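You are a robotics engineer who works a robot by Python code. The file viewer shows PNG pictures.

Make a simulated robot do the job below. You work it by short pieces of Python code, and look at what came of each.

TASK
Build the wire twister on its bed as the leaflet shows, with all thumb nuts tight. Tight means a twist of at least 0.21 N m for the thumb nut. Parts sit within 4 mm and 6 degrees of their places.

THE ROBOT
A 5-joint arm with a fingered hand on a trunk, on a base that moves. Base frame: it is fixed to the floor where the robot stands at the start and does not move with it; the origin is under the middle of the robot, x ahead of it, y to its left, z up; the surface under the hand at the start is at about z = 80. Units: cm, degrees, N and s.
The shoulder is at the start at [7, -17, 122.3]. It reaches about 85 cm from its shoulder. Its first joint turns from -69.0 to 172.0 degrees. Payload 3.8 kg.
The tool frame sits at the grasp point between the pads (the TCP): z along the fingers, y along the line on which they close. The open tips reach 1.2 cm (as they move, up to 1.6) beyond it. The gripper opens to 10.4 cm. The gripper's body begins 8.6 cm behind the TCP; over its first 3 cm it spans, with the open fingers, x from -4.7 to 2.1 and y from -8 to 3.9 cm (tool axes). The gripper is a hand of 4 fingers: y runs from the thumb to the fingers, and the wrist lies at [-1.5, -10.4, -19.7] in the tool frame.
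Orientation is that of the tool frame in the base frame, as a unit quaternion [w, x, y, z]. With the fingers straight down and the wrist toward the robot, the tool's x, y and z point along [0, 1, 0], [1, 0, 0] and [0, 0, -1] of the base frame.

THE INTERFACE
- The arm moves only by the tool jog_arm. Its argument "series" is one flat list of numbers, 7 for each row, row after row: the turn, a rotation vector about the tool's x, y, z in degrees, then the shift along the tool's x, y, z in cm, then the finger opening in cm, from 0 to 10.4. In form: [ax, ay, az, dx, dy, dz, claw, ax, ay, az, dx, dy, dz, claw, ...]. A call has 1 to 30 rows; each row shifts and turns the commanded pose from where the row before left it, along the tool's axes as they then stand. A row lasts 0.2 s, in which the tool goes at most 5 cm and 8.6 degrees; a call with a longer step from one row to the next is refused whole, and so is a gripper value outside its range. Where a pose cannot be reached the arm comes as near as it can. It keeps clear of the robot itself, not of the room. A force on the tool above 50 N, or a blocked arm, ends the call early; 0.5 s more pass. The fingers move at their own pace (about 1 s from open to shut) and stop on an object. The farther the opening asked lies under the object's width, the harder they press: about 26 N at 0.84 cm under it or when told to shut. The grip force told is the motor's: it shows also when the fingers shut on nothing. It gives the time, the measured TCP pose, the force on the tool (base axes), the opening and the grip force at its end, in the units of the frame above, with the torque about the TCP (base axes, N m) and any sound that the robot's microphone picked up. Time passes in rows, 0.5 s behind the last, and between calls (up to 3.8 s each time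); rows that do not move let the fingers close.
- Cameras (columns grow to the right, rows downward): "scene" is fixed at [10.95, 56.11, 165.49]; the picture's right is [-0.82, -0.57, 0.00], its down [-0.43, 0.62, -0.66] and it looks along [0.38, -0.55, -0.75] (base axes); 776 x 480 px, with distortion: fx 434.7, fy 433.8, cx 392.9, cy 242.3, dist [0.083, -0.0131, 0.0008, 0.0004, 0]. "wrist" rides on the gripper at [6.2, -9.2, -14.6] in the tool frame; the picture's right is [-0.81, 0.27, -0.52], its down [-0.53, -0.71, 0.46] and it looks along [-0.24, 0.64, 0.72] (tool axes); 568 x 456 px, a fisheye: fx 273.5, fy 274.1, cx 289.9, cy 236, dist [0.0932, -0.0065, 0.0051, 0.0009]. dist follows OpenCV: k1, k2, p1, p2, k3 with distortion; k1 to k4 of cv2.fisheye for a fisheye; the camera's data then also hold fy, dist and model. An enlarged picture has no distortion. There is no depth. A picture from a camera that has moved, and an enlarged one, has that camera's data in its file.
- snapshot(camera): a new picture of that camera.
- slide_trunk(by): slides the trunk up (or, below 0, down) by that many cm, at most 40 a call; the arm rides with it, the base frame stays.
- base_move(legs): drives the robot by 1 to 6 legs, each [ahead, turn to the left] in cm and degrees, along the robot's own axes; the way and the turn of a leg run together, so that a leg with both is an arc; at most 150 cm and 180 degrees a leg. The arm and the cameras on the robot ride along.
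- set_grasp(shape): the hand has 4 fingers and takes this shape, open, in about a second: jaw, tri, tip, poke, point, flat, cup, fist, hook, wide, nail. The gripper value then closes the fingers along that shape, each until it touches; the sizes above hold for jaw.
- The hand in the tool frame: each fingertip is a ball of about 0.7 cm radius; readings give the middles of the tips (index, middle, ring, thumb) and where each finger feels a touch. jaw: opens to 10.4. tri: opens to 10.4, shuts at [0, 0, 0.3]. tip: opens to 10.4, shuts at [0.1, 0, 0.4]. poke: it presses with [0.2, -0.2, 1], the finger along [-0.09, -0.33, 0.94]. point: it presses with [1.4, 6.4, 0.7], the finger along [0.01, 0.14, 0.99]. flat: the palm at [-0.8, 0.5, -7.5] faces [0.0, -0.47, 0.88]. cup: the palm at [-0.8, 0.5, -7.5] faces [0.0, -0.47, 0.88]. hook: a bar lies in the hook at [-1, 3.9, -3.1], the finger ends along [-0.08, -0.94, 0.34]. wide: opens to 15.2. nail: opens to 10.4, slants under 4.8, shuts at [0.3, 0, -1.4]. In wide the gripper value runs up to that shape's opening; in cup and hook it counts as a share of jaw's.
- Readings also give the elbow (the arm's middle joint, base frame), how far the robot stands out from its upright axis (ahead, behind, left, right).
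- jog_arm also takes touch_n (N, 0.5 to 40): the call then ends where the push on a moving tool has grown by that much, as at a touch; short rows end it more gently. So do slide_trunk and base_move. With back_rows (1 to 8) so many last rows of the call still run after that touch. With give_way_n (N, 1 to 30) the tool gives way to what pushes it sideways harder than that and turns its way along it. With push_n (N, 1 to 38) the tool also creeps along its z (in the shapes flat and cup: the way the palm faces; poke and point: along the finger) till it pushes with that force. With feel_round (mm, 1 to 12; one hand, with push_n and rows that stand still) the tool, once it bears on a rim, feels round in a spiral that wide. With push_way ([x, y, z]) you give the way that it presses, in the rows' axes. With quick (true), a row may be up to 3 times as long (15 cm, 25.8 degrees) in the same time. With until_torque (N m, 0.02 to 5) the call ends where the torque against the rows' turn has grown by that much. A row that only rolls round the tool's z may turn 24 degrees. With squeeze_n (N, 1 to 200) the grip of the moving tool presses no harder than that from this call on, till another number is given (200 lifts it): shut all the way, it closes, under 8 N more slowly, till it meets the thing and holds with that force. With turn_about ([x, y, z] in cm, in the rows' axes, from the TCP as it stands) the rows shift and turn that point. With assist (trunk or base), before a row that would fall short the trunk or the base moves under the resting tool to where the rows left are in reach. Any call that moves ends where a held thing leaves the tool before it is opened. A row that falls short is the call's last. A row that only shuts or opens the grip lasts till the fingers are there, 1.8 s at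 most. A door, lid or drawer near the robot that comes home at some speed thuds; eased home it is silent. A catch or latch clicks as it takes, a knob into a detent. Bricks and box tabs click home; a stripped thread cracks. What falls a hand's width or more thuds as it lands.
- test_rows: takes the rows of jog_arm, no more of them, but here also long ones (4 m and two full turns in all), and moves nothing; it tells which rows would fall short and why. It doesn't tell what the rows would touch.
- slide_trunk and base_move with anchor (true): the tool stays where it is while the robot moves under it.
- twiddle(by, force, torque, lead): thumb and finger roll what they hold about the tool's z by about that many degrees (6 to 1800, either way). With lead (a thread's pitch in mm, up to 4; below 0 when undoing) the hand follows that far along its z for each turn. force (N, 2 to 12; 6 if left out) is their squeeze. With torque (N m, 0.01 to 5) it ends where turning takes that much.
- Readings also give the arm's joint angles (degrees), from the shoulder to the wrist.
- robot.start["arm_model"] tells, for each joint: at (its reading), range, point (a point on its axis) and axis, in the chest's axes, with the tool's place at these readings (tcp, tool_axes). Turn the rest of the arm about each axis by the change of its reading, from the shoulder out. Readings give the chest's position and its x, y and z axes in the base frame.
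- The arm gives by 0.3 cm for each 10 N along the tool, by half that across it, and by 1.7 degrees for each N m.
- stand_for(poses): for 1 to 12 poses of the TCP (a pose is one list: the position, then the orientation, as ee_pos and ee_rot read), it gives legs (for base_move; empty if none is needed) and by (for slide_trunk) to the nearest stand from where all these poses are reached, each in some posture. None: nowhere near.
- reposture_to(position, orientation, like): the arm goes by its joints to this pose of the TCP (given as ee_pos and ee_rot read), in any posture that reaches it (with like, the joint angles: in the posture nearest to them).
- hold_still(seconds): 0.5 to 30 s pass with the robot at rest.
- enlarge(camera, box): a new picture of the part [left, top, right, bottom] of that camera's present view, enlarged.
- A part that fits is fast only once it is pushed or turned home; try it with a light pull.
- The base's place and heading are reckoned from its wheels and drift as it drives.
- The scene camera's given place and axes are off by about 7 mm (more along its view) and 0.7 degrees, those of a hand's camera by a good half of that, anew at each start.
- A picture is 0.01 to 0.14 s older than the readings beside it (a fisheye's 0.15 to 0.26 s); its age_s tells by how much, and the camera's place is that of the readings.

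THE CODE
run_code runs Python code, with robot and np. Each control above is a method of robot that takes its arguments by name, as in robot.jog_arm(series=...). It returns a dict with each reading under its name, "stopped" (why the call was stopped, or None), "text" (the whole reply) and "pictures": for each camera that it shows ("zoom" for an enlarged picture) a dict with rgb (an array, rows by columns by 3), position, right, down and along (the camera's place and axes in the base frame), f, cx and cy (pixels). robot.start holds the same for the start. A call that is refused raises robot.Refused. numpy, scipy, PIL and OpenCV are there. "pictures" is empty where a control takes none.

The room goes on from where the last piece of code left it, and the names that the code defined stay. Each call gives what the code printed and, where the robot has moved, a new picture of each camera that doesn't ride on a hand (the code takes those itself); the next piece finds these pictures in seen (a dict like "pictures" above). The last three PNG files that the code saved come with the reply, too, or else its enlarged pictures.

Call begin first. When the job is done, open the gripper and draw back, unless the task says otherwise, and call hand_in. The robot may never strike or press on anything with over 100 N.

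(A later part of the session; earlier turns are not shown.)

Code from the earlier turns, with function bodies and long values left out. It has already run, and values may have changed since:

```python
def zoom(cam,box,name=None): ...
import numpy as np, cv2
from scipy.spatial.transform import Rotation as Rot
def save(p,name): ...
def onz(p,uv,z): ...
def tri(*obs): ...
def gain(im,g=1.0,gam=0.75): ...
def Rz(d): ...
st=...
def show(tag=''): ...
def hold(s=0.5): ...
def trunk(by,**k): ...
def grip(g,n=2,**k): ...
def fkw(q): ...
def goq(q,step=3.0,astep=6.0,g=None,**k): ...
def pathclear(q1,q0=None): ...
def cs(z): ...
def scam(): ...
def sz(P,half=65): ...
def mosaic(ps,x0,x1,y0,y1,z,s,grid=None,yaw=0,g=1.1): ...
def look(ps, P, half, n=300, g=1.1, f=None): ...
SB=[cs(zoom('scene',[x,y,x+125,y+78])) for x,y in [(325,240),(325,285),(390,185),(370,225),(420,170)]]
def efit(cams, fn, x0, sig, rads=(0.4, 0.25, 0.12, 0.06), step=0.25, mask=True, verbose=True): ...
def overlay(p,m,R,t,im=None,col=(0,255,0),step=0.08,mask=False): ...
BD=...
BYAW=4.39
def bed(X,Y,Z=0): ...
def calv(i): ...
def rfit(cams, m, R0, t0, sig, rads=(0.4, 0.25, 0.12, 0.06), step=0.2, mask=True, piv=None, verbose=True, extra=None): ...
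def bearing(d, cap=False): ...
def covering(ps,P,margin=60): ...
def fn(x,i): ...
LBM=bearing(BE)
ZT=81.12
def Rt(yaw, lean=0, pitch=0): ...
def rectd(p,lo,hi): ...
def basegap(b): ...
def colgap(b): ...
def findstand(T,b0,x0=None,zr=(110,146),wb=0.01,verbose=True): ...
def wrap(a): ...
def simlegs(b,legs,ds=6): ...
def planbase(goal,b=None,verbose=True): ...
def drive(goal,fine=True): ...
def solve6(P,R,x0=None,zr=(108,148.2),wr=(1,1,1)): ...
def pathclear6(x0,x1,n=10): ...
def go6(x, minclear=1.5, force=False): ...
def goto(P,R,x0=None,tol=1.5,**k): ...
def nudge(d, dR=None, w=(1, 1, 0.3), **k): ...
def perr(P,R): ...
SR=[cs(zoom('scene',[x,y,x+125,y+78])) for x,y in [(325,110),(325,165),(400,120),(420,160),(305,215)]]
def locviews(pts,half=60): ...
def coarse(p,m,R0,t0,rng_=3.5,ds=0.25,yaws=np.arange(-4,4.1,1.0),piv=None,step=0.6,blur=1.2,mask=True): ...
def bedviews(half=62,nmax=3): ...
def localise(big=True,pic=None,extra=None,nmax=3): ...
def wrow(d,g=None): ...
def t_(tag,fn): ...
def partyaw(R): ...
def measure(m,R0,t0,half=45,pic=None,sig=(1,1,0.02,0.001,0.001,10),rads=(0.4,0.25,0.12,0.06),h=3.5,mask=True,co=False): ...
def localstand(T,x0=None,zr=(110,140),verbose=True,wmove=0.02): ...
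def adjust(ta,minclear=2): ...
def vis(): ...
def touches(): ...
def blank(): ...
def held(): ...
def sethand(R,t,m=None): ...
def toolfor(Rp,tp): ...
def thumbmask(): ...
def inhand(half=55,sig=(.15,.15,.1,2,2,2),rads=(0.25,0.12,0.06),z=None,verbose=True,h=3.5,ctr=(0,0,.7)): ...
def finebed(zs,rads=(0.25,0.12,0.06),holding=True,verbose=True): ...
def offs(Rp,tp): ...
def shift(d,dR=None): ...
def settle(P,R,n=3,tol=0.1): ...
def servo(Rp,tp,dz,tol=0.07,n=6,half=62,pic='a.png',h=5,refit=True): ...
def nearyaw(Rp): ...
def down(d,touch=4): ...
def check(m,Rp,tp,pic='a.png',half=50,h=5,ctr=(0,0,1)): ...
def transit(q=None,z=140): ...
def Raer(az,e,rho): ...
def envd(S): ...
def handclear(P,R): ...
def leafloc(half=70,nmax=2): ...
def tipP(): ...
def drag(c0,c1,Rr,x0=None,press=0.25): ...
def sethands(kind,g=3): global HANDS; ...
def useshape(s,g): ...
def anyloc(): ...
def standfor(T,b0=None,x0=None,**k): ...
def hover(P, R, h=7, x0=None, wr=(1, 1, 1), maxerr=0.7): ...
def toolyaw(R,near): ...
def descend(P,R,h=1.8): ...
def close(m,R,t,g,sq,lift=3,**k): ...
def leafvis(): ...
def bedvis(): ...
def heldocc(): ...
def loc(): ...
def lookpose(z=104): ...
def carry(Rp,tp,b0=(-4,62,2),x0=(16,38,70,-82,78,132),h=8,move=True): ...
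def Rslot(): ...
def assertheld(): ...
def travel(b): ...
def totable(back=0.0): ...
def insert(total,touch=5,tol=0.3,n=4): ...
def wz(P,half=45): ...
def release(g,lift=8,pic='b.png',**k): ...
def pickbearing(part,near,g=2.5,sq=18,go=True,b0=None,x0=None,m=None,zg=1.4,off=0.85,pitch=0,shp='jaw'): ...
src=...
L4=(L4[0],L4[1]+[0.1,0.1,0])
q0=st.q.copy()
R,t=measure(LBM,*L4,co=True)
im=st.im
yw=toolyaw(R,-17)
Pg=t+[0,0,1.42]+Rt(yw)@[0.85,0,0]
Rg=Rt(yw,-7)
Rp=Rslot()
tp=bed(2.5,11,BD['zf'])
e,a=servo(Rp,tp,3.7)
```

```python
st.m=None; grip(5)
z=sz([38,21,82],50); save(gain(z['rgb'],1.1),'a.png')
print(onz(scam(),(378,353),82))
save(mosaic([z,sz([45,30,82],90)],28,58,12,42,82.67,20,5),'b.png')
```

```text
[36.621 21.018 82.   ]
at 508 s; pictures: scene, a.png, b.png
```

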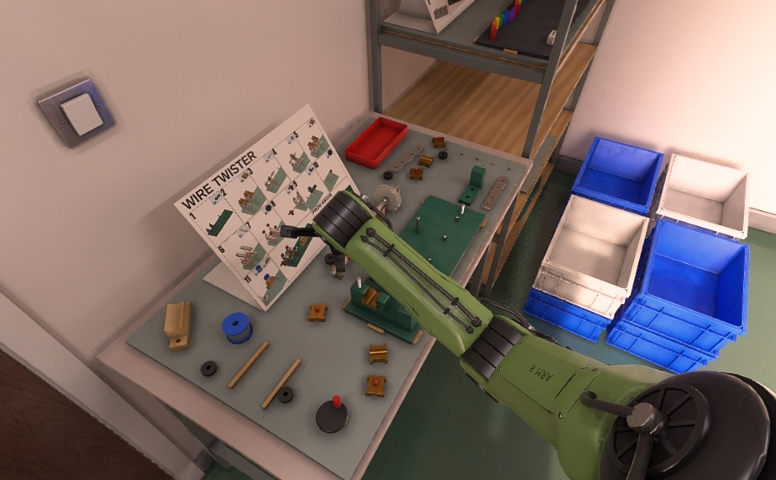

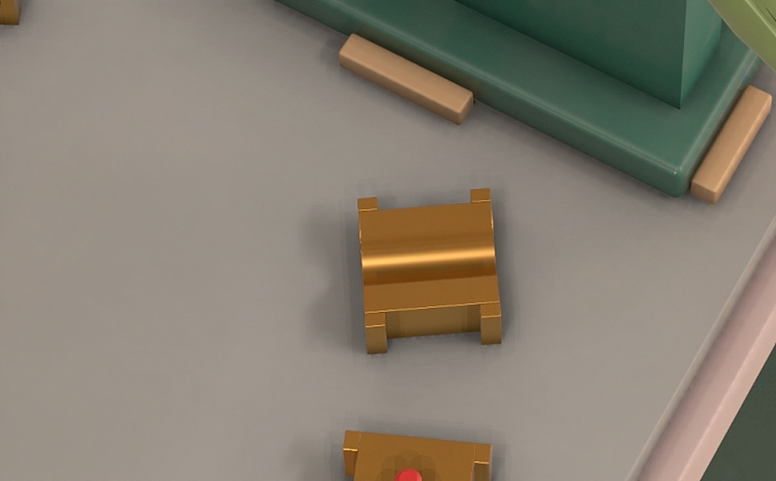

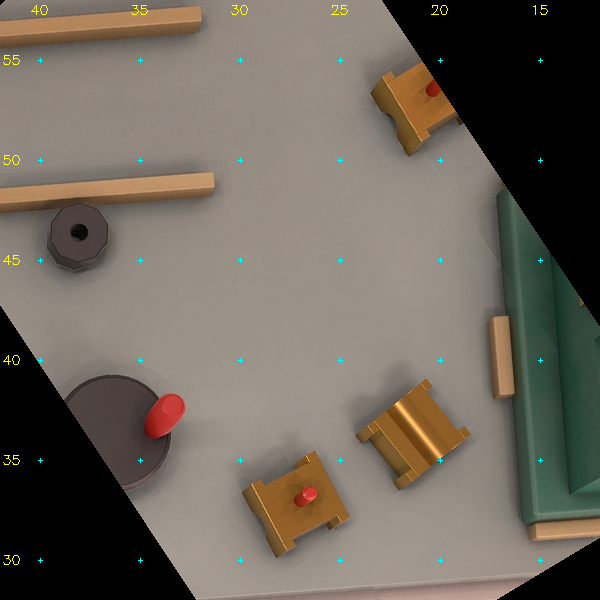

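```python
R,t,info=coarse(z,LBM,Rz(39-90),np.array([36.4,21.3,ZT]),rng_=0.6,ds=0.1,yaws=np.arange(-6,6.1,2),step=0.25,blur=2,mask=False)
L4=rfit([z],LBM,R,t,(1,1,0.01,0.001,0.001,10),mask=False); print(L4[1],partyaw(L4[0]))
R,t=L4; yw=toolyaw(R,39); useshape('jaw',5); print(handclear(t+[0,0,1.4],Rt(yw)))
b,Y=standfor([(t+[0,0,1.4],Rt(yw))],b0=[-20,5,30],x0=[15,0,100,-80,0,125]); travel(b); hover(t+[0,0,1.4],Rt(yw),x0=Y[0]); L4=measure(LBM,*L4,co=True)
def trial(shp,off,sq,g,zg=1.3,opn=4.8,T=20,press=0.1,near=39,m=LBM,part='L4'):
    R,t=globals()[part]; useshape(shp,opn); yw=toolyaw(R,near); Rg=Rt(yw); Pg=t+[0,0,zg]+Rg@[off,0,0]
    descend(Pg,Rg); totable()
    if press: nudge([0,0,-press])
    show('at'); close(m,R,t,g,sq,lift=1.2); inhand(sig=(.3,.3,.2,4,4,4),rads=(0.35,0.2,0.1,0.06),verbose=False); im=st.im
    for i in range(3):
        if i: hold(T/2); inhand(sig=(.3,.3,.2,4,4,4),verbose=False)
        print('   th',st.th,'rot',np.degrees(Rot.from_matrix(held()[0]@Rz(partyaw(R)-90).T).as_rotvec()).round(1),'gap',st.gap,st.r['grip_force'],'%.2f'%st.fitq[3])
    show('end')
    trunk(-1.6,touch_n=2); R,t=held(); grip(opn,3); st.m=None; trunk(5); t[2]=ZT; globals()[part]=measure(m,Rz(partyaw(R)-90),t,co=True); return im
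ims=[trial('tri',0,7,0),trial('jaw',1.0,7,2.3)]
save(np.hstack(ims),'a.png')
```

```text
fit n=200/206 med=0.004 in=0.85 dx [ 0.02  -0.03  -0.    -0.     0.    -0.268]
[36.52 21.07 81.12] 38.73217892604289
{'table': (0.2, 3), 'ped': (0.7, 18)}
stand [-18.2   0.9  31. ] gap 26.0 [[16.0, -5.0, 91.0, -70.0, -8.0, 129.0]] err 0.00
legs [[0.0, 81.7], [-58.8, 0.0], [0.0, -49.3]] clear 19
base at [-18.349  -0.01   31.623] goal [-18.168   0.926  30.955]
leaf n 253 dx [-1.684 -0.839  0.    -0.493] med 0.53 base [-20.138  -0.478  31.13 ]
fit n=1354/2323 med=0.020 in=0.19 dx [-0.068 -0.041  0.023 -0.001 -0.001  0.109]
base [-20.092  -0.332  31.021] Dz 0.15
(0.92, 0.0, array([-0. ,  0.3])) fit n=238/238 med=0.010 in=0.54 dx [-0.01  -0.025  0.005  0.    -0.    -0.137]
part [36.509 21.345 81.125] yaw 38.6
touched at 0.031673907609743424
grasp err [-0.052  0.044  0.032] [ 0.203 -0.103  0.613]
at P [36.468 21.398 82.447] yaw 39.2 tilt 0.2 q [ 19.4  -5.2  87.6 -70.2  -8. ] zc 127.7 F [-0.1  0.   2.1] gap 4.87 gf 0.1 touch: [-, [-1.25, 3.06, 1.21], -, [0.41, -3.47, 1.16]]
closed P [36.436 21.339 82.477] yaw 39.2 tilt 0.1 q [ 19.5  -5.2  87.6 -70.3  -8. ] zc 127.7 F [-1.1 -0.9  3. ] gap 3.37 gf 6.7 touch: [[0.9, 1.69, 0.29], [-0.92, 1.77, 0.42], -, [0.15, -2.27, 0.72]]
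F [-0.23  0.13 -1.31] tips [[0.79, 2.3, 0.4], [-0.91, 2.25, 0.39], [-2.43, -0.38, -6.52], [0.07, -2.38, 0.23]]
   th [ 0.006 -0.327  1.307] rot [-1.1  0.4 -1.5] gap 3.28 6.5 0.61
   th [ 0.037 -0.327  1.326] rot [-0.5 -0.4 -1.3] gap 3.06 7.0 0.64
   th [ 0.08  -0.384  1.252] rot [ 1.9  2.9 -1.7] gap 3.09 6.5 0.78
end P [36.598 21.404 83.507] yaw 39.2 tilt 0.2 q [ 19.3  -5.1  87.4 -69.9  -8. ] zc 128.8 F [-0.   0.1 -1.3] gap 3.09 gf 6.5 touch: [[0.86, 1.78, 0.27], [-0.92, 1.62, 0.38], -, [-0.01, -1.9, 0.32]]
(0.97, 0.0, array([ 0.1, -0.2])) fit n=196/196 med=0.006 in=0.79 dx [ 0.025  0.017 -0.003 -0.     0.     0.679]
part [36.391 21.101 81.117] yaw 37.6
grasp err [ 0.032 -0.062  0.14 ] [0.307 0.099 2.572]
table touch z 82.55
at P [35.843 21.83  82.537] yaw 40.2 tilt 0.3 q [ 18.8  -6.   88.  -70.2  -8.9] zc 128.0 F [ 1.1 -0.4  3.1] gap 4.84 gf 0.0 touch: [[1.02, 3.31, 1.14], [-0.9, 2.97, 1.25], -, [0.4, -3.6, 1.16]]
closed P [35.803 21.832 82.527] yaw 40.1 tilt 0.5 q [ 18.8  -6.   88.  -70.3  -8.9] zc 128.0 F [0.1 0.1 2.1] gap 3.45 gf 7.2 touch: [[0.73, 1.85, 0.46], [-1.11, 1.78, 0.41], [-2.63, 1.71, 0.08], [0.17, -2.0, 0.53]]
F [-0.07 -0.04 -1.44] tips [[0.59, 2.35, 0.22], [-1.15, 2.36, 0.3], [-2.72, 2.35, 0.01], [0.0, -2.3, 0.26]]
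   th [-0.932 -0.242  1.312] rot [ 1.8  1.3 -0.1] gap 3.41 6.5 0.78
   th [-0.938 -0.279  1.26 ] rot [1.5 1.8 0.3] gap 3.49 7.0 0.78
   th [-0.948 -0.298  1.264] rot [ 0.1  1.5 -0.3] gap 3.21 6.4 0.78
end P [35.782 21.823 83.547] yaw 40.1 tilt 0.5 q [ 18.9  -6.   88.2 -70.6  -8.9] zc 128.7 F [-0.   0.1 -1.3] gap 3.21 gf 6.4 touch: [[0.61, 1.95, 0.43], [-1.13, 1.81, 0.26], [-2.63, 1.68, 0.12], [0.01, -1.74, 0.28]]
(0.89, 2.0, array([ 0.2, -0.1])) fit n=149/149 med=0.006 in=0.90 dx [ 0.03  -0.018  0.003  0.     0.    -0.303]
part [36.463 20.945 81.123] yaw 39.0
at 594 s; pictures: scene, a.png
```

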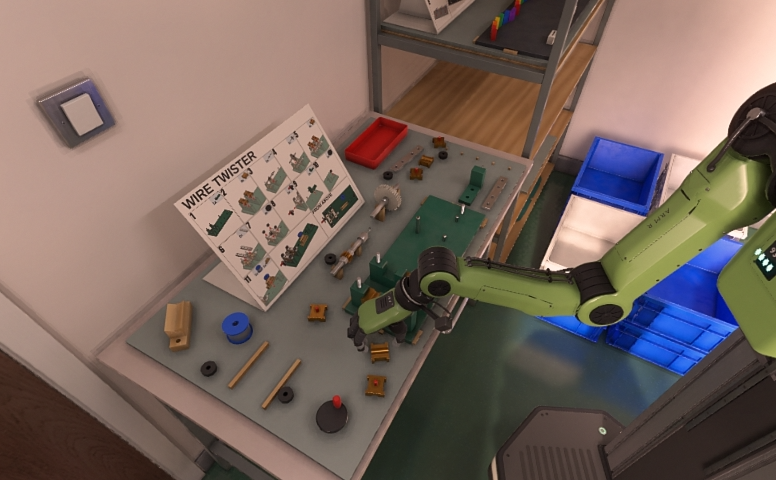

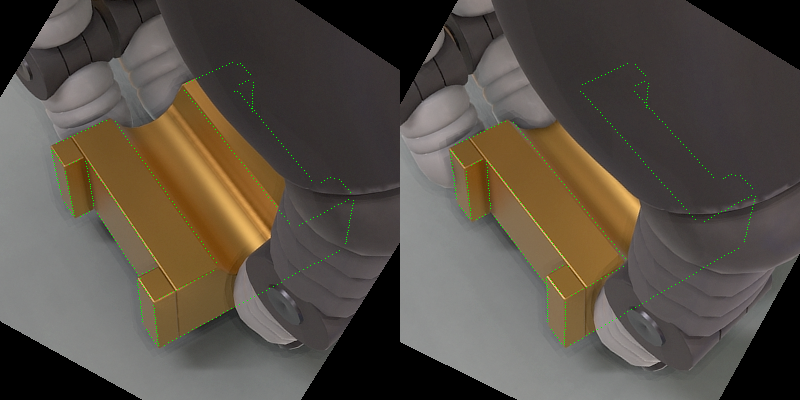

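```python
lib27=r'''
_goq=globals().get('_goq',goq)
def goq(q,step=None,astep=None,**k):
    h=getattr(st,'m',None) is not None
    return _goq(q,step=step or (2.0 if h else 3.0),astep=astep or (4.0 if h else 6.0),**k)
def press(F=2.5):
    for i in range(3):
        hold()
        if st.F[2]>F*0.6: break
        nudge([0,0,-0.12])
def grab(m,R,t,Pg,Rg,g,sq,table=True,lift=2,**k):
    descend(Pg,Rg)
    if table: totable(); press()
    close(m,R,t,g,sq,lift=lift); inhand(sig=(.3,.3,.2,4,4,4),rads=(0.35,0.2,0.1,0.06),**k); assertheld()
def pickbearing(part,near,g=2.3,sq=8,go=True,b0=None,x0=None,m=None,zg=1.3,off=1.0,shp='jaw',lean=0):
    m=LBM if m is None else m; st.m=None
    def gp(R,t):
        yw=toolyaw(R,near); return t+[0,0,zg]+Rt(yw)@[off,0,0],Rt(yw,lean)
    Pg,Rg=gp(*part)
    if go:
        b,Y=standfor([(Pg,Rg)],b0=b0,x0=x0); transit(); useshape(shp,4.9); travel(b); x0=Y[0]
    else: useshape(shp,4.9)
    print(handclear(Pg,Rg)); hover(Pg,Rg,x0=x0)
    R,t=measure(m,*part,co=True); im=st.im
    if st.fitq[3]<0.3: save(im,'a.png'); raise RuntimeError('poor fit')
    Pg,Rg=gp(R,t); grab(m,R,t,Pg,Rg,g,sq); save(np.hstack([im,st.im]),'a.png')
def placeslot(X,Y,z,move=True,dz=3.7,**k):
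    global Rp,tp
    Rp=Rslot(); tp=bed(X,Y,z)
    carry(Rp,tp,move=move,h=dz+4,**k); assertheld(); trunk(-3.8); e,a=servo(Rp,tp,dz,pic='b.png'); show()
    if np.hypot(*e[:2])<0.15 and np.abs(a).max()<2.5 and st.fitq[3]>0.35:
        e=insert(4,touch=4); show()
        if e[2]<0.3: release(4.4,pic='c.png')
'''
open('lib27.py','w').write(lib27); exec(lib27)
pickbearing(L4,39,go=False)
assert st.th[2]<1.42
trunk(10); sethands('jaw',3.3)
placeslot(2.5,11,BD['zf'])
```

```text
{'table': (0.1, 3), 'ped': (1.3, 20)}
(0.92, 0.0, array([-0., -0.])) fit n=196/197 med=0.007 in=0.84 dx [-0.052 -0.003  0.001  0.     0.    -0.066]
part [36.41  20.942 81.124] yaw 38.9
touched at 0.16229085949510136
grasp err [0.157 0.007 0.162] [ 0.152 -0.205 -0.11 ]
closed P [35.969 21.716 82.577] yaw 38.8 tilt 0.3 q [ 18.1  -5.   70.  -51.1  -7.9] zc 137.3 F [-0.1 -0.4  2.2] gap 3.39 gf 7.8 touch: [[0.77, 2.0, 0.67], [-1.11, 1.67, 0.38], [-2.71, 1.57, 0.05], [0.1, -1.84, 0.37]]
F [ 0.09  0.11 -1.62] tips [[0.65, 2.36, 0.33], [-1.1, 2.31, 0.43], [-2.77, 2.13, -0.06], [0.16, -2.44, 0.31]]
fit n=173/176 med=0.006 in=0.73 dx [-0.159 -0.09   0.126  0.533  1.38  -3.62 ]
in hand [-0.833 -0.335  1.325] part tilt [ 1.42  -0.476] yaw 35.6
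stand [-4.  60.   0.3] gap 2.9 [[19.0, 39.0, 74.0, -86.0, 72.0, 130.0]] err 0.00
legs [[0.0, 44.5], [62.0, 0.0], [0.0, -75.2]] clear 19
base at [-4.268 59.458  0.355] goal [-4.009 60.002  0.317]
leaf n 1188 dx [0.986 0.443 0.    0.189] med 0.72 base [-3.151 59.636  0.538]
fit n=1216/1590 med=0.014 in=0.39 dx [-0.106  0.087  0.011  0.     0.     0.073]
base [-2.979 59.616  0.465] Dz 0.14
fit n=1413/1558 med=0.012 in=0.51 dx [-0.038 -0.072  0.035  0.    -0.001  0.122]
base [-2.971 59.894  0.343] Dz 0.10
fit n=175/178 med=0.007 in=0.75 dx [ 0.008  0.023 -0.004 -0.867 -2.019  0.536]
in hand [-0.798 -0.343  1.327] part tilt [-2.003  0.945] yaw -85.1
over P [45.043  5.072 95.101] yaw -82.8 tilt 3.3 q [ 18.4  37.9  72.2 -85.2  71.4] zc 139.8 F [-0.6  1.  -1.6] gap 3.34 gf 7.6 touch: [[0.61, 1.86, 0.29], [-1.17, 1.7, 0.31], [-2.63, 1.55, 0.01], [0.03, -1.83, 0.34]]
off [ 0.13 -0.02  3.75] ang [ 0.2 -0.  -0.4] bedfit 213 0.93 partfit 0.71
off [-0.    0.04  3.69] ang [ 0.2  0.  -0.5] bedfit 220 0.96 partfit 0.69
 P [44.873  5.058 91.107] yaw -82.8 tilt 3.2 q [ 18.1  37.9  72.  -84.9  71.5] zc 136.2 F [ 0.2  0.  -0.8] gap 3.36 gf 7.6 touch: [[0.63, 1.9, 0.18], [-1.22, 1.66, 0.23], [-2.67, 1.59, 0.03], [-0.02, -1.83, 0.28]]
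down: off [0.17 0.07 0.14] F [-0.4 -0.3 -0.1] T [ 0.   -0.05  0.02] stop
 P [45.045  5.122 87.557] yaw -82.2 tilt 3.2 q [ 18.2  38.1  72.8 -85.6  71. ] zc 132.0 F [-0.4 -0.3 -0.1] gap 3.35 gf 7.8 touch: [[0.64, 1.82, 0.23], [-1.3, 1.69, 0.3], [-2.75, 1.55, -0.04], [-0.12, -1.86, 0.17]] | stopped: the force on the tool changed by as much as was asked; the commanded pose is now the measured one
seat off [-0.02  0.02 -0.06] ang [0.3 0.  0. ] q 141 0.87
at 646 s; pictures: scene, a.png, b.png, c.png
```

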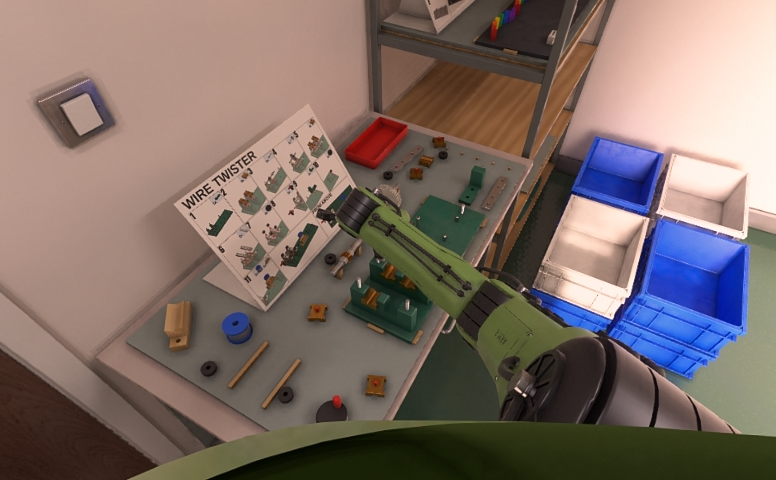

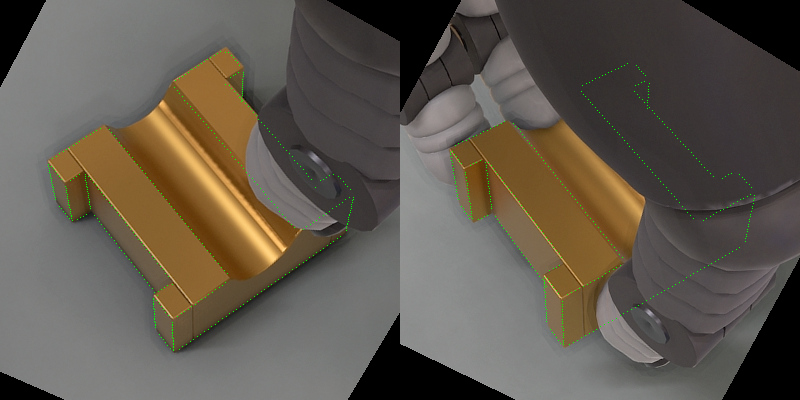

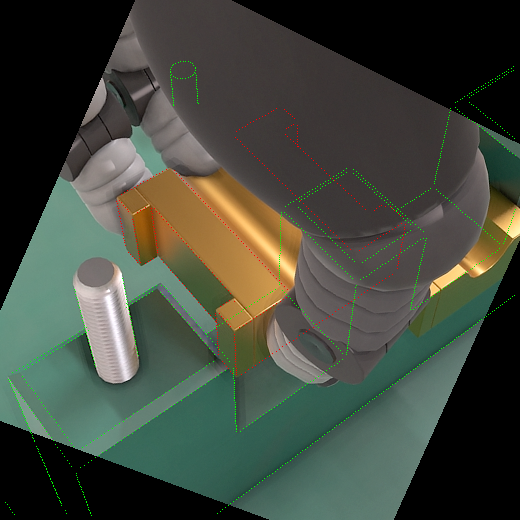

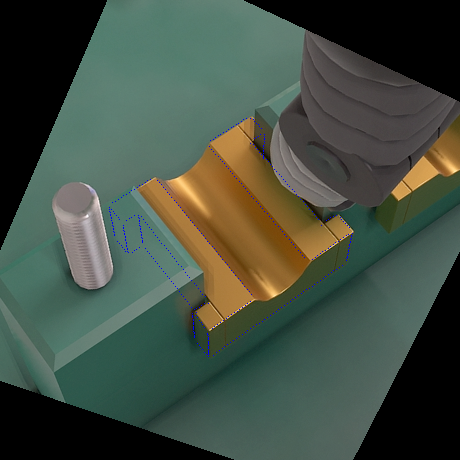

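```python
src=open('lib27.py').read().replace("shp='jaw',lean=0):","shp='jaw',lean=0,opn=4.9):").replace("useshape(shp,4.9)","useshape(shp,opn)")
open('lib27.py','w').write(src); exec(src)
pickbearing(L2,9,b0=[0,-26,5],x0=[20,-2,95,-80,-3,125],opn=4.6)
```

```text
stand [  6.8 -29.    1.3] gap -0.0 [[17.0, -5.0, 110.0, -90.0, -8.0, 119.0]] err 0.05
legs [[-8.0, 0.0], [0.0, 100.9], [-90.7, 0.0], [0.0, -99.9]] clear 8
base at [  7.133 -29.      1.499] goal [  6.763 -29.005   1.333]
Traceback (most recent call last):
  File "code72", line 4, in <module>
    pickbearing(L2,9,b0=[0,-26,5],x0=[20,-2,95,-80,-3,125],opn=4.6)
    ~~~~~~~~~~~^^^^^^^^^^^^^^^^^^^^^^^^^^^^^^^^^^^^^^^^^^^^^^^^^^^^
TypeError: 'NoneType' object is not subscriptable
at 666 s; pictures: scene
```

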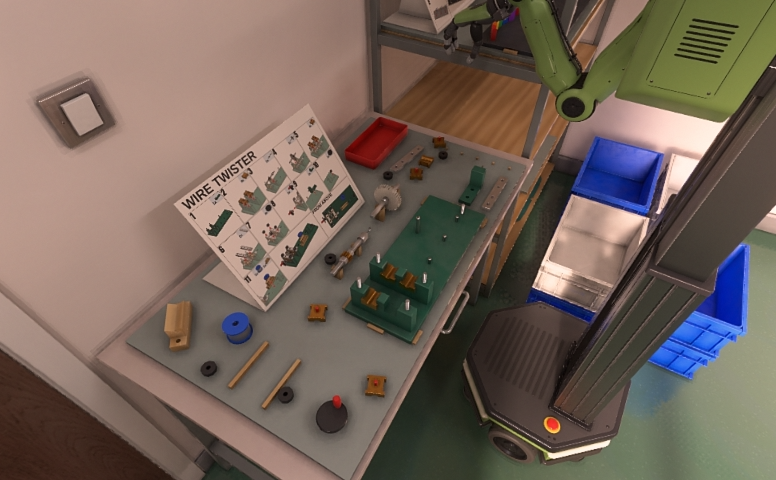

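```python
lib28=r'''
def lookpose():
    import itertools
    P0,R0=st.P.copy(),st.R.copy(); best=None
    try:
        for q in itertools.product((10,25),(-6,10,30),(110,125),(-108,-85),(-45,-15,15,45,70)):
            q=np.array(q,float); st.P,st.R=fkw(q)
            if st.P[2]<100: continue
            lv=leafvis(); c=np.abs(q-st.q).max()+(0 if lv>50 else 40)
            if best is not None and c>=best[0]: continue
            if (lv>50 or bedvis()>700) and pathclear(q)[0]>5: best=(c,q)
    finally: st.P,st.R=P0,R0
    goq(best[1])
'''
open('lib28.py','w').write(lib28); exec(lib28)
lookpose(); show(); loc()
pickbearing(L2,9,go=False,x0=[17,-5,110,-90,-8,119],opn=4.6)
```

```text
P [ 60.494 -37.74  115.648] yaw -8.4 tilt 15.5 q [  25.    -5.9  125.1 -108.    15. ] zc 140.1 F [ 0.1  0.2 -0.1] gap 4.61 gf 0.1 
leaf n 1025 dx [-2.8   -2.843  0.    -0.013] med 0.81 base [  4.498 -31.758   1.441]
{'table': (0.1, 3)}
(0.93, 0.0, array([-0.2, -0.9])) fit n=140/140 med=0.007 in=0.82 dx [ 0.001 -0.008  0.004  0.    -0.    -0.09 ]
part [ 61.217 -41.334  81.097] yaw 9.1
touched at 0.10044277561701165
grasp err [-0.039  0.151  0.1  ] [ 0.084 -0.076  0.006]
closed P [ 61.038 -40.246  82.418] yaw 9.2 tilt 0.0 q [ 15.3  -5.   65.8 -44.6  -8. ] zc 141.3 F [-0.6 -0.9  4.6] gap 3.04 gf 8.0 touch: [[0.75, 1.81, 0.62], [-1.12, 1.58, 0.38], [-2.61, 1.5, -0.04], [0.16, -2.22, 0.59]]
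F [ 0.28  0.35 -1.25] tips [[0.6, 2.22, 0.44], [-1.02, 2.14, 0.42], [-2.86, 2.06, 0.1], [-0.03, -2.57, 0.29]]
fit n=166/174 med=0.007 in=0.68 dx [-0.413  0.06  -0.081  1.469  1.564 -3.289]
in hand [-0.956 -0.411  1.401] part tilt [ 1.602 -1.594] yaw 5.8
at 682 s; pictures: scene, a.png
```

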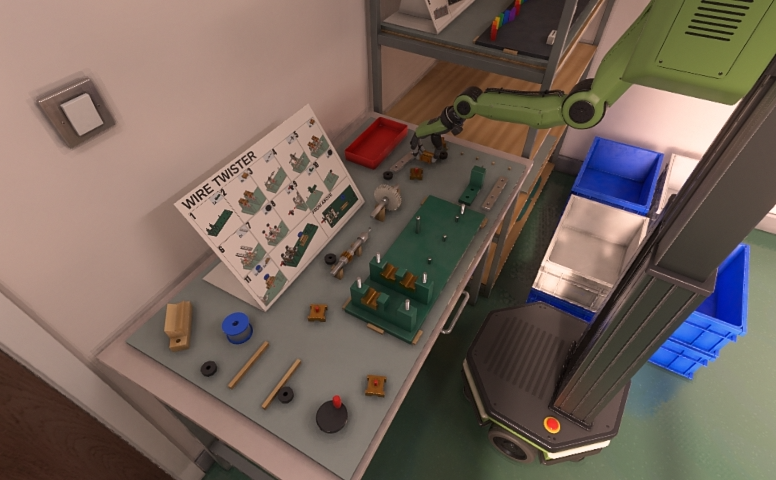

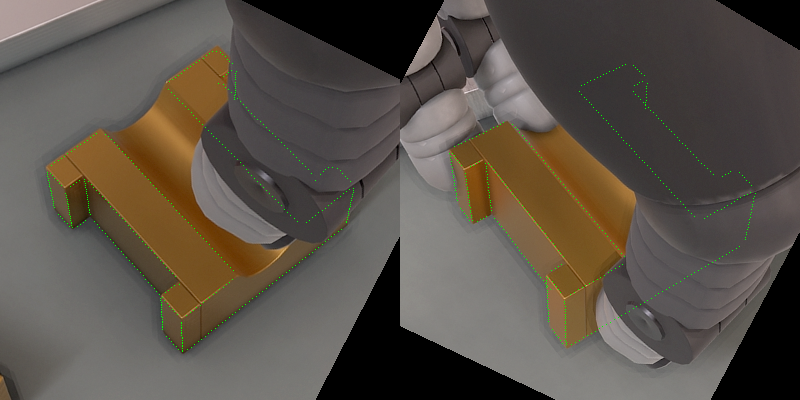

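```python
for i in range(2):
    hold(8); inhand(sig=(.3,.3,.2,4,4,4),verbose=False); print(st.th,st.gap,st.r['grip_force'])
z=cs(zoom('scene',[470,250,670,400])); save(gain(z['rgb'],1.1,0.6),'a.png')
print(onz(scam(),(524,310),0),onz(scam(),(596,343),0),onz(scam(),(607,343),0),onz(scam(),(692,380),0))
```

```text
[-0.934 -0.42   1.395] 2.94 7.7
[-0.914 -0.43   1.395] 2.85 7.3
[ 20.619 -66.842   0.   ] [ -9.957 -68.207   0.   ] [-13.63  -70.757   0.   ] [-44.148 -72.835   0.   ]
at 698 s; pictures: scene, a.png
```

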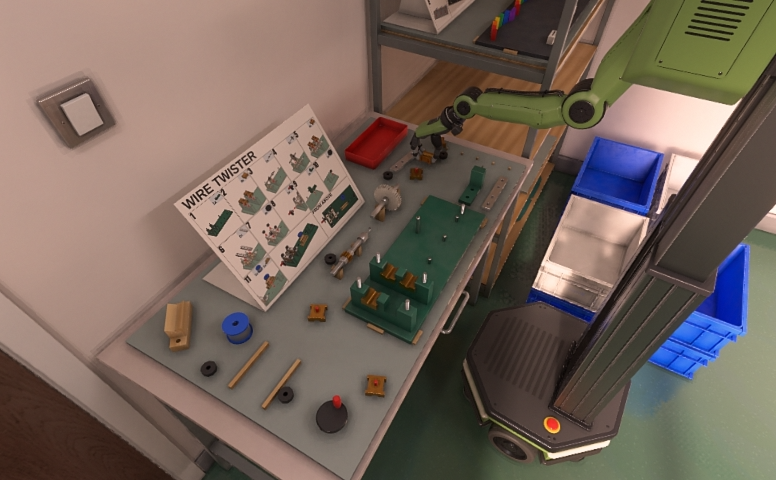

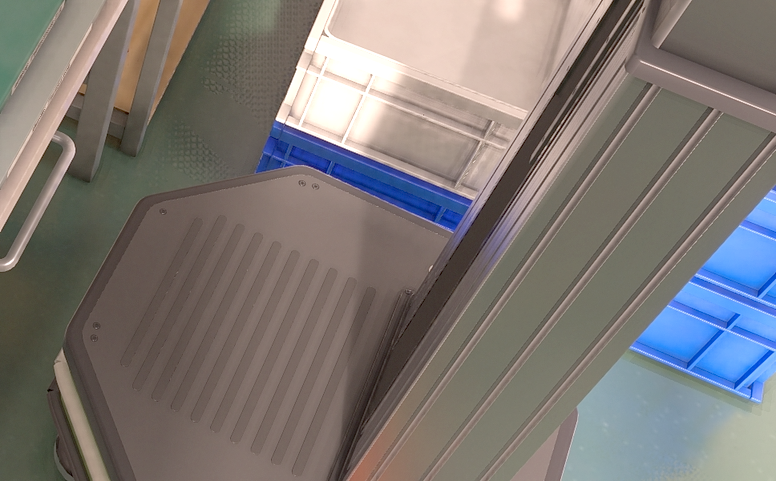

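```python
trunk(5); sethands('jaw',3.3)
placeslot(-2.5,19,BD['zf'],b0=(-6,66,0))
```

```text
stand [-6.4 66.1 -0.7] gap 7.7 [[14.0, 38.0, 81.0, -89.0, 74.0, 131.0]] err 0.00
legs [[0.0, 94.9], [98.6, 0.0], [0.0, -97.0]] clear 5
base at [-6.142 64.328  0.098] goal [-6.43  66.138 -0.654]
coarse (0.53, -1.0, array([-0.75, -2.25])) fit n=866/911 med=0.024 in=0.26 dx [ 0.205  0.015 -0.015  0.002  0.001 -0.388]
base [-4.122 66.948 -0.12 ] Dz 0.09
fit n=1578/1631 med=0.015 in=0.44 dx [-0.196 -0.04   0.018 -0.     0.001  0.293]
base [-4.082 67.328 -0.419] Dz 0.07
fit n=166/171 med=0.005 in=0.74 dx [-0.044  0.015  0.014 -0.939 -1.507 -0.361]
in hand [-0.94  -0.437  1.382] part tilt [-1.801  0.894] yaw -86.2
over P [39.41  12.623 95.264] yaw -82.4 tilt 3.9 q [ 10.5  37.2  73.5 -80.1  74.9] zc 145.0 F [ 0.5 -0.5 -1.6] gap 2.96 gf 8.2 touch: [[0.59, 1.81, 0.42], [-1.11, 1.56, 0.46], [-2.72, 1.45, -0.07], [0.08, -1.96, 0.36]]
picture pose differs [ 0.155 -0.294  0.064]
off [-0.08  0.29  4.36] ang [-0.  -0.2 -0.5] bedfit 208 0.52 partfit 0.24
off [ 0.08 -0.04  3.53] ang [-0.3  0.5  0.1] bedfit 150 0.45 partfit 0.61
off [ 0.16 -0.03  3.53] ang [-0.2  0.4 -0.8] bedfit 170 0.77 partfit 0.69
off [ 0.1  -0.04  3.64] ang [-0.3 -0.3 -0.5] bedfit 178 0.70 partfit 0.75
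off [-0.1  -0.04  3.75] ang [ 0.2 -0.  -0.5] bedfit 205 0.85 partfit 0.81
off [0.05 0.02 3.69] ang [ 0.4 -0.1  0.2] bedfit 187 0.78 partfit 0.82
 P [39.448 12.586 91.14 ] yaw -82.1 tilt 4.0 q [ 10.6  37.4  73.6 -80.5  74.8] zc 140.6 F [-1.2  0.3 -1.5] gap 3.0 gf 8.2 touch: [[0.66, 1.75, 0.41], [-1.01, 1.53, 0.44], [-2.77, 1.65, 0.02], [-0.07, -1.86, 0.28]]
down: off [-0.02  0.06  0.01] F [-1.  -0.4  0.2] T [-0.04  0.04  0.02] stop
 P [39.38  12.629 87.46 ] yaw -82.3 tilt 4.1 q [ 10.5  37.6  74.1 -81.   74.9] zc 136.7 F [-1.  -0.4  0.2] gap 3.13 gf 7.8 touch: [[0.69, 1.73, 0.47], [-0.98, 1.58, 0.35], [-2.66, 1.48, 0.01], [-0.09, -1.91, 0.28]] | stopped: the force on the tool changed by as much as was asked; the commanded pose is now the measured one
seat off [-0.01  0.04 -0.16] ang [ 0.7 -0.1 -0.1] q 138 0.87
at 742 s; pictures: scene, b.png, c.png
```

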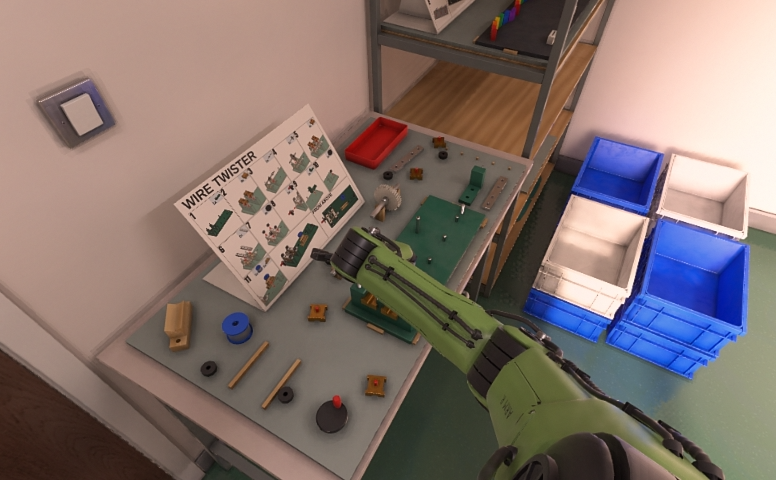

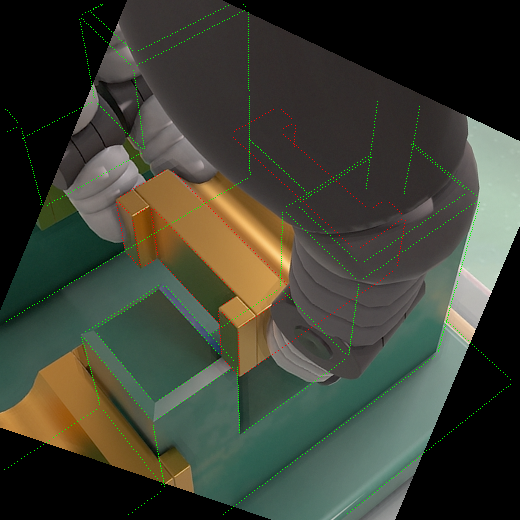

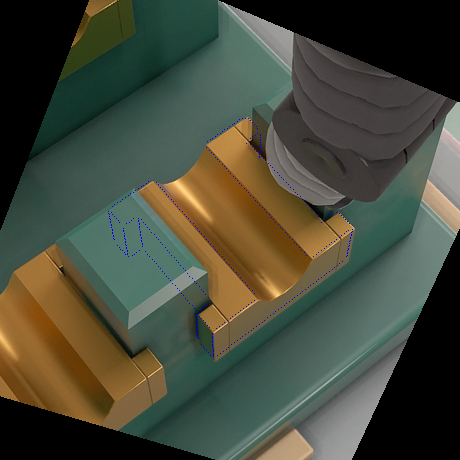

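```python
a=look(calv(0),[57.5,0,84],10,640); b=look(SR+SB,[57.5,0,84],10,640); c=look(calv(3),[61,-15.5,85],8.5,640); d=look(SR,[61,-15.5,85],8.5,640)
save(np.vstack([np.hstack([a['rgb'],b['rgb']]),np.hstack([c['rgb'],d['rgb']])]),'a.png'); VA,VB,VC,VD=a,b,c,d
```

```text
at 742 s; pictures: a.png
```

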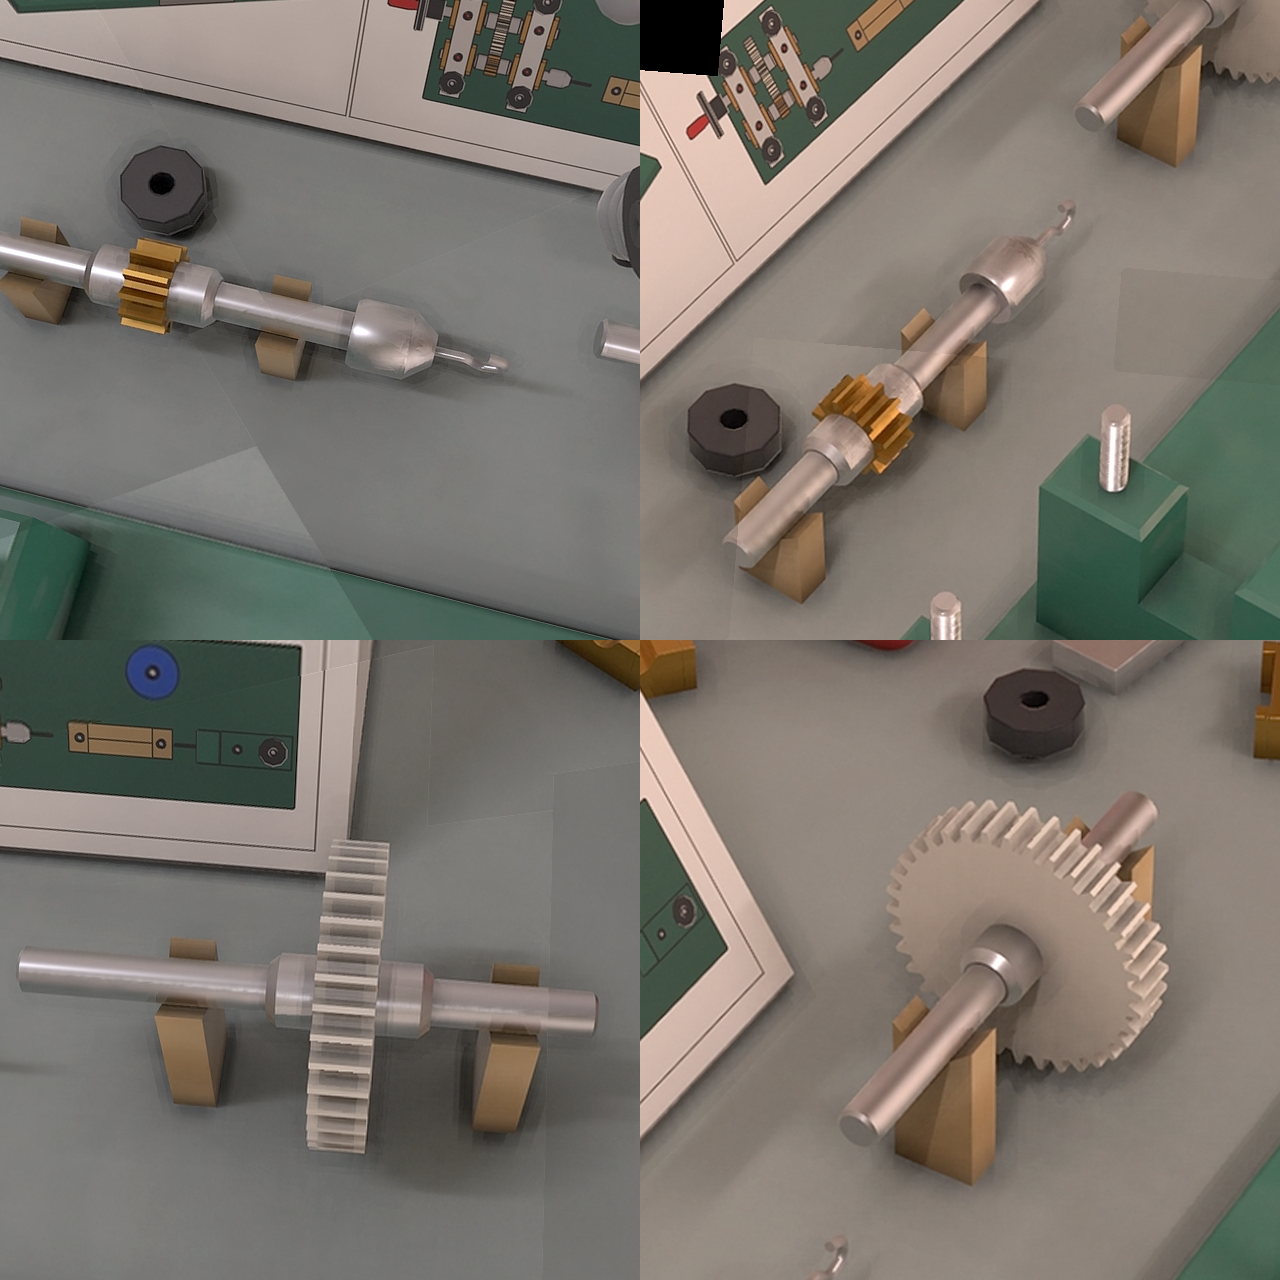

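```python
print(tri((VA,(150,284)),(VB,(865-640,422))),tri((VC,(18,968-640)),(VD,(860-640,1126-640))),tri((VC,(600,1012-640)),(VD,(1143-640,803-640))))
lib29=r'''
def ybox(r,y0,y1): s=r*0.72; return ((-s,min(y0,y1),-s),(s,max(y0,y1),s))
def ydisc(r,y0,y1): return [((-r*c,y0,-r*s),(r*c,y1,r*s)) for c,s in ((.97,.25),(.87,.5),(.71,.71),(.5,.87),(.25,.97))]
def spindle(d):
    Y=(0,1,0); cy=[((0,2.2,0),(0,d['yl']-.1,0),d['rs']),((0,-2.2,0),(0,-d['yc'],0),d['rs']),((0,.75,0),(0,d['yk'],0),d['rk']),((0,-.75,0),(0,-d['yk'],0),d['rk']),((0,-d['yc'],0),(0,-d['yc']-1.6,0),d['rc'])]
    ci=[((0,s*d['yk'],0),Y,d['rk']) for s in (1,-1)]+[((0,d['yl']-.06,0),Y,d['rs']),((0,-d['yc'],0),Y,d['rc'])]+[((0,s*d['w'],0),Y,d['rk']) for s in (1,-1)]
    bx=ydisc(.59,-6.5,d['yl']-.1)+ydisc(d['rk'],-d['yk'],d['yk'])+ydisc(1.25,-d['w'],d['w'])+ydisc(d['rc'],-d['yc']-1.6,-d['yc'])
    return dict(cyls=cy,circs=ci,boxes=bx)
def gearshaft(d):
    Y=(0,1,0); cy=[((0,2.2,0),(0,d['yl']-.1,0),d['rs']),((0,-2.2,0),(0,-d['yc']+.1,0),d['rs']),((0,.75,0),(0,d['yk'],0),d['rk']),((0,-.75,0),(0,-d['yk'],0),d['rk'])]
    ci=[((0,s*d['yk'],0),Y,d['rk']) for s in (1,-1)]+[((0,d['yl']-.06,0),Y,d['rs']),((0,-d['yc']+.06,0),Y,d['rs'])]+[((0,s*d['w'],0),Y,d['rk']) for s in (1,-1)]+[((0,s*d['w'],0),Y,d['rc']) for s in (1,-1)]
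    bx=ydisc(.59,-d['yc']+.1,d['yl']-.1)+ydisc(d['rk'],-d['yk'],d['yk'])+ydisc(3.6,-d['w'],d['w'])
    return dict(cyls=cy,circs=ci,boxes=bx)
'''
open('lib29.py','w').write(lib29); exec(lib29)
SP=dict(rs=.6,rk=.9,yk=1.85,yl=6.1,yc=6.5,rc=1.1,w=0.7); GS=dict(rs=.6,rk=.9,yk=1.85,yl=8.6,yc=6.2,rc=3.8,w=0.7)
out=[]
for nm,D0,mf,P0,vs in (('sp',SP,spindle,None,(0,2,9,12)),('gs',GS,gearshaft,None,(0,3,5,7))):
    P0=tri((VA,(150,284)),(VB,(865-640,422)))[0] if nm=='sp' else (tri((VC,(18,968-640)),(VD,(860-640,1126-640)))[0]*6.2+tri((VC,(600,1012-640)),(VD,(1143-640,803-640)))[0]*8.6)/14.8
    cams=sum([covering(calv(i),P0,100) for i in vs],[])+covering(SR,P0,0); ks=list(D0)
    def fn(x,i): return mf(dict(zip(ks,x[4:]))),Rz(x[3]),x[:3]
    x=efit(cams,fn,np.r_[P0,4.4,[D0[k] for k in ks]],[1,1,.5,3]+[.05,.1,.15,.3,.3,.1,.05],rads=(0.35,0.2,0.1),step=0.3)
    D0.update(zip(ks,x[4:].round(2))); globals()[nm.upper()+'P']=(Rz(x[3]),x[:3])
    m,R,t=fn(x,0); out.append(overlay(VA if nm=='sp' else VC,m,R,t,col=(0,0,255))[150:520])
save(np.hstack(out),'a.png'); SPM=spindle(SP); GSM=gearshaft(GS)
```

```text
(array([56.791,  5.328, 84.417]), array([0.039, 0.039])) (array([58.787, -8.092, 85.986]), array([0.031, 0.031])) (array([ 60.044, -22.77 ,  85.905]), array([0.031, 0.031]))
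fit n=850 med=0.021 x [56.931  5.272 84.146  4.404  0.594  0.95   1.802  6.147  6.396  1.071  0.734] sd [0.007 0.007 0.012 0.042 0.003 0.005 0.008 0.018 0.011 0.007 0.013]
fit n=1060 med=0.023 x [ 59.649 -16.566  85.673   4.478   0.594   0.944   1.82    8.457   6.182   3.894   0.678] sd [0.006 0.003 0.009 0.044 0.004 0.007 0.009 0.015 0.019 0.007 0.004]
at 742 s; pictures: a.png
```

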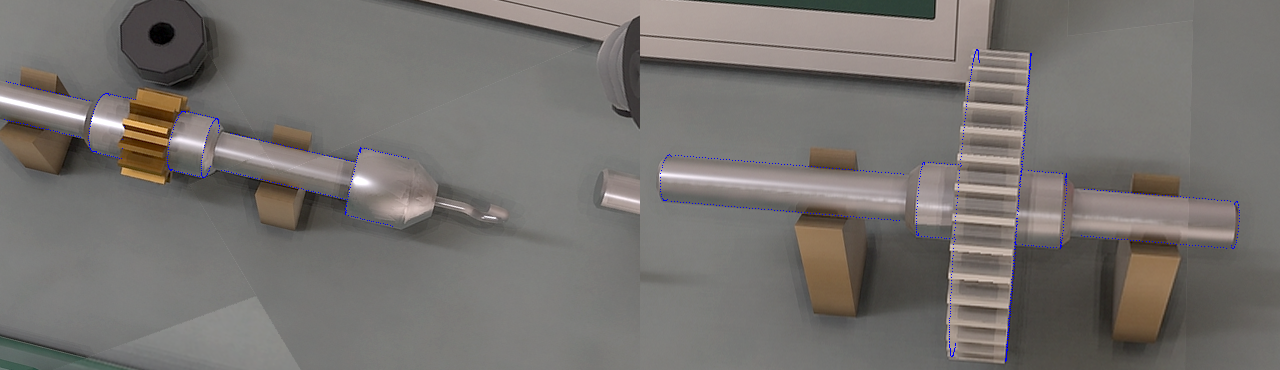

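```python
ZA=BD['zf']+1.55
R,t=SPP; Rg=Rt(BYAW); Pg=t+[0,0,0.15]; sethands('tri',4.4); print(handclear(Pg,Rg))
b,Y=standfor([(Pg,Rg),(bed(-2.5,15,ZA+.15),Rg)],b0=[-12,20,0],x0=[20,0,90,-75,0,125])
b,Y=standfor([(Pg,Rg)],b0=[-10,18,4],x0=[20,0,90,-75,0,125])
transit(); useshape('tri',4.4); travel(b); hover(Pg,Rg,x0=Y[0],h=8); hold(); show()
def mshaft(m,R,t,half=80,h=8,sig=(1,1,0.03,0.001,0.001,1)):
    z=wz(t,half); R,t,info=coarse(z,m,R,t,rng_=0.8,ds=0.1,yaws=[0],step=0.25,blur=2); R,t=rfit([z],m,R,t,sig,rads=(0.2,0.1,0.06),step=0.15); print(info,t,partyaw(R))
    st.im=overlay(look(z,t,h,500),m,R,t,col=(0,0,255)); return R,t
R,t=mshaft(SPM,*SPP); SPP2=(R,t); save(st.im,'a.png')
```

```text
{'table': (2.0, 3), 'ped': (2.0, 2), 'leaf': (4.8, 8)}
stand [-6.1 20.4 -1.2] gap 9.2 [[40.0, -3.0, 95.0, -99.0, -4.0, 110.0], [-5.0, -5.0, 92.0, -50.0, -8.0, 146.0]] err 1.33
stand [-7.4 16.1  3.7] gap 12.6 [[27.0, -0.0, 80.0, -70.0, -1.0, 128.0]] err 0.00
legs [[0.0, 86.6], [-51.3, 0.0], [0.0, -82.6]] clear 15
base at [-7.425 17.729  4.354] goal [-7.41  16.127  3.744]
leaf n 1258 dx [-2.399 -1.508  0.    -1.42 ] med 0.36 base [-9.594 17.307  2.934]
fit n=1887/2202 med=0.011 in=0.48 dx [ 0.026  0.071 -0.012 -0.001  0.001 -0.159]
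base [-9.664 17.085  3.092] Dz 0.24
 P [56.832  5.112 92.247] yaw 4.2 tilt 0.7 q [ 31.9   0.   76.3 -71.2  -1.1] zc 133.1 F [-0.3  0.3  0.2] gap 4.37 gf 0.0 
fit n=129/147 med=0.011 in=0.51 dx [-0.016 -0.051  0.017  0.     0.     0.127]
(0.56, 0.0, array([0.1, 0.1])) [57.014  5.32  84.163] 94.53073467937023
at 767 s; pictures: scene, a.png
```

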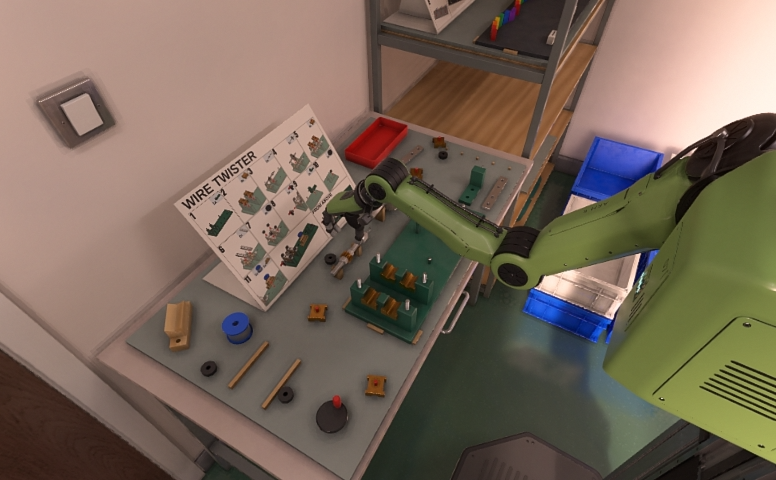

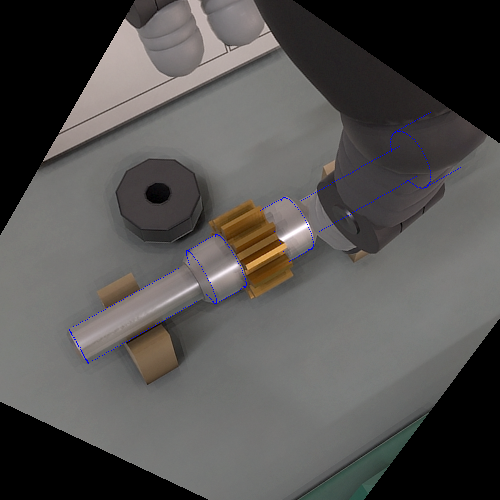

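```python
src=open('lib13.py').read().replace("[1,1,0.01,0.004,0.004,1]","[1,1,0.06,0.004,0.004,1]").replace("    piv=np.r_[st.P[:2],86]\n","    st.Dt[2]=0.04; upd(st.r); piv=np.r_[st.P[:2],86]\n")
open('lib13.py','w').write(src); exec(src)
src=open('lib16.py').read(); i=src.index('def finebed'); j=src.index('def offs'); exec(src[i:j].replace("[.5,.5,0.1,0.01,0.01,0.3]","[.5,.5,0.015,0.01,0.01,0.3]"))
localise(big=False,extra=heldocc())
R,t=mshaft(SPM,*SPP); Pg=t+[0,0,0.12]+Rg@[-0.05,0,0]
descend(Pg,Rg); show(); close(SPM,R,t,0,14,lift=1.0); show()
def shaftin(verbose=True):
    z=inhand(half=95,sig=(.3,.3,.2,4,0.5,4),rads=(0.35,0.2,0.1,0.06),h=8,ctr=(0,0,0),verbose=False); R,t=held()
    print('th',st.th,'slope %.1f yaw %.1f'%(np.degrees(np.arcsin(R[2,1])),partyaw(R)),'q %.2f'%st.fitq[3],'gap',st.gap,'F',st.F,'T',st.T)
shaftin(); hold(8); shaftin(); save(st.im,'a.png')
```

```text
fit n=540/619 med=0.003 in=0.81 dx [-0.049  0.09   0.034 -0.     0.     0.297]
base [-9.499 17.396  2.795] Dz 0.01
fit n=130/146 med=0.006 in=0.67 dx [ 0.048 -0.015  0.013  0.     0.    -0.069]
(0.59, 0.0, array([-0., -0.])) [56.978  5.257 84.159] 94.33497923253506
grasp err [ 0.013  0.018 -0.054] [-0.246  0.242 -1.165]
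 P [56.995  5.225 84.226] yaw 3.2 tilt 0.3 q [ 32.2  -0.1  75.9 -71.4  -0.5] zc 125.2 F [ 0.8 -0.1  0.1] gap 4.37 gf 0.1 
closed P [56.997  5.114 84.186] yaw 2.9 tilt 0.2 q [ 32.2  -0.1  75.8 -71.   -0.2] zc 125.2 F [-1.2 -0.3  0.2] gap 1.91 gf 14.3 touch: [[0.9, 1.42, 0.28], [-0.47, 1.4, 0.22], -, [0.09, -0.87, 0.22]]
F [ 0.08 -0.22 -2.27] tips [[0.83, 1.77, 0.36], [-0.9, 1.81, 0.28], [-2.51, -0.55, -6.5], [0.01, -1.47, 0.25]]
 P [56.938  5.279 85.266] yaw 3.0 tilt 0.2 q [ 32.2  -0.2  76.3 -71.5  -0.2] zc 126.1 F [ 0.1 -0.2 -2.3] gap 1.9 gf 13.8 touch: [[0.86, 1.46, 0.31], [-0.58, 1.48, 0.22], -, [-0.03, -0.97, 0.2]]
th [0.059 0.008 0.027] slope 2.3 yaw 95.4 q 0.70 gap 1.9 F [ 0.08 -0.22 -2.27] T [0.07 0.01 0.01]
th [ 0.029 -0.002  0.09 ] slope 4.1 yaw 94.5 q 0.71 gap 1.7 F [ 0.07  0.   -2.48] T [ 0.04 -0.03  0.01]
at 782 s; pictures: scene, a.png
```

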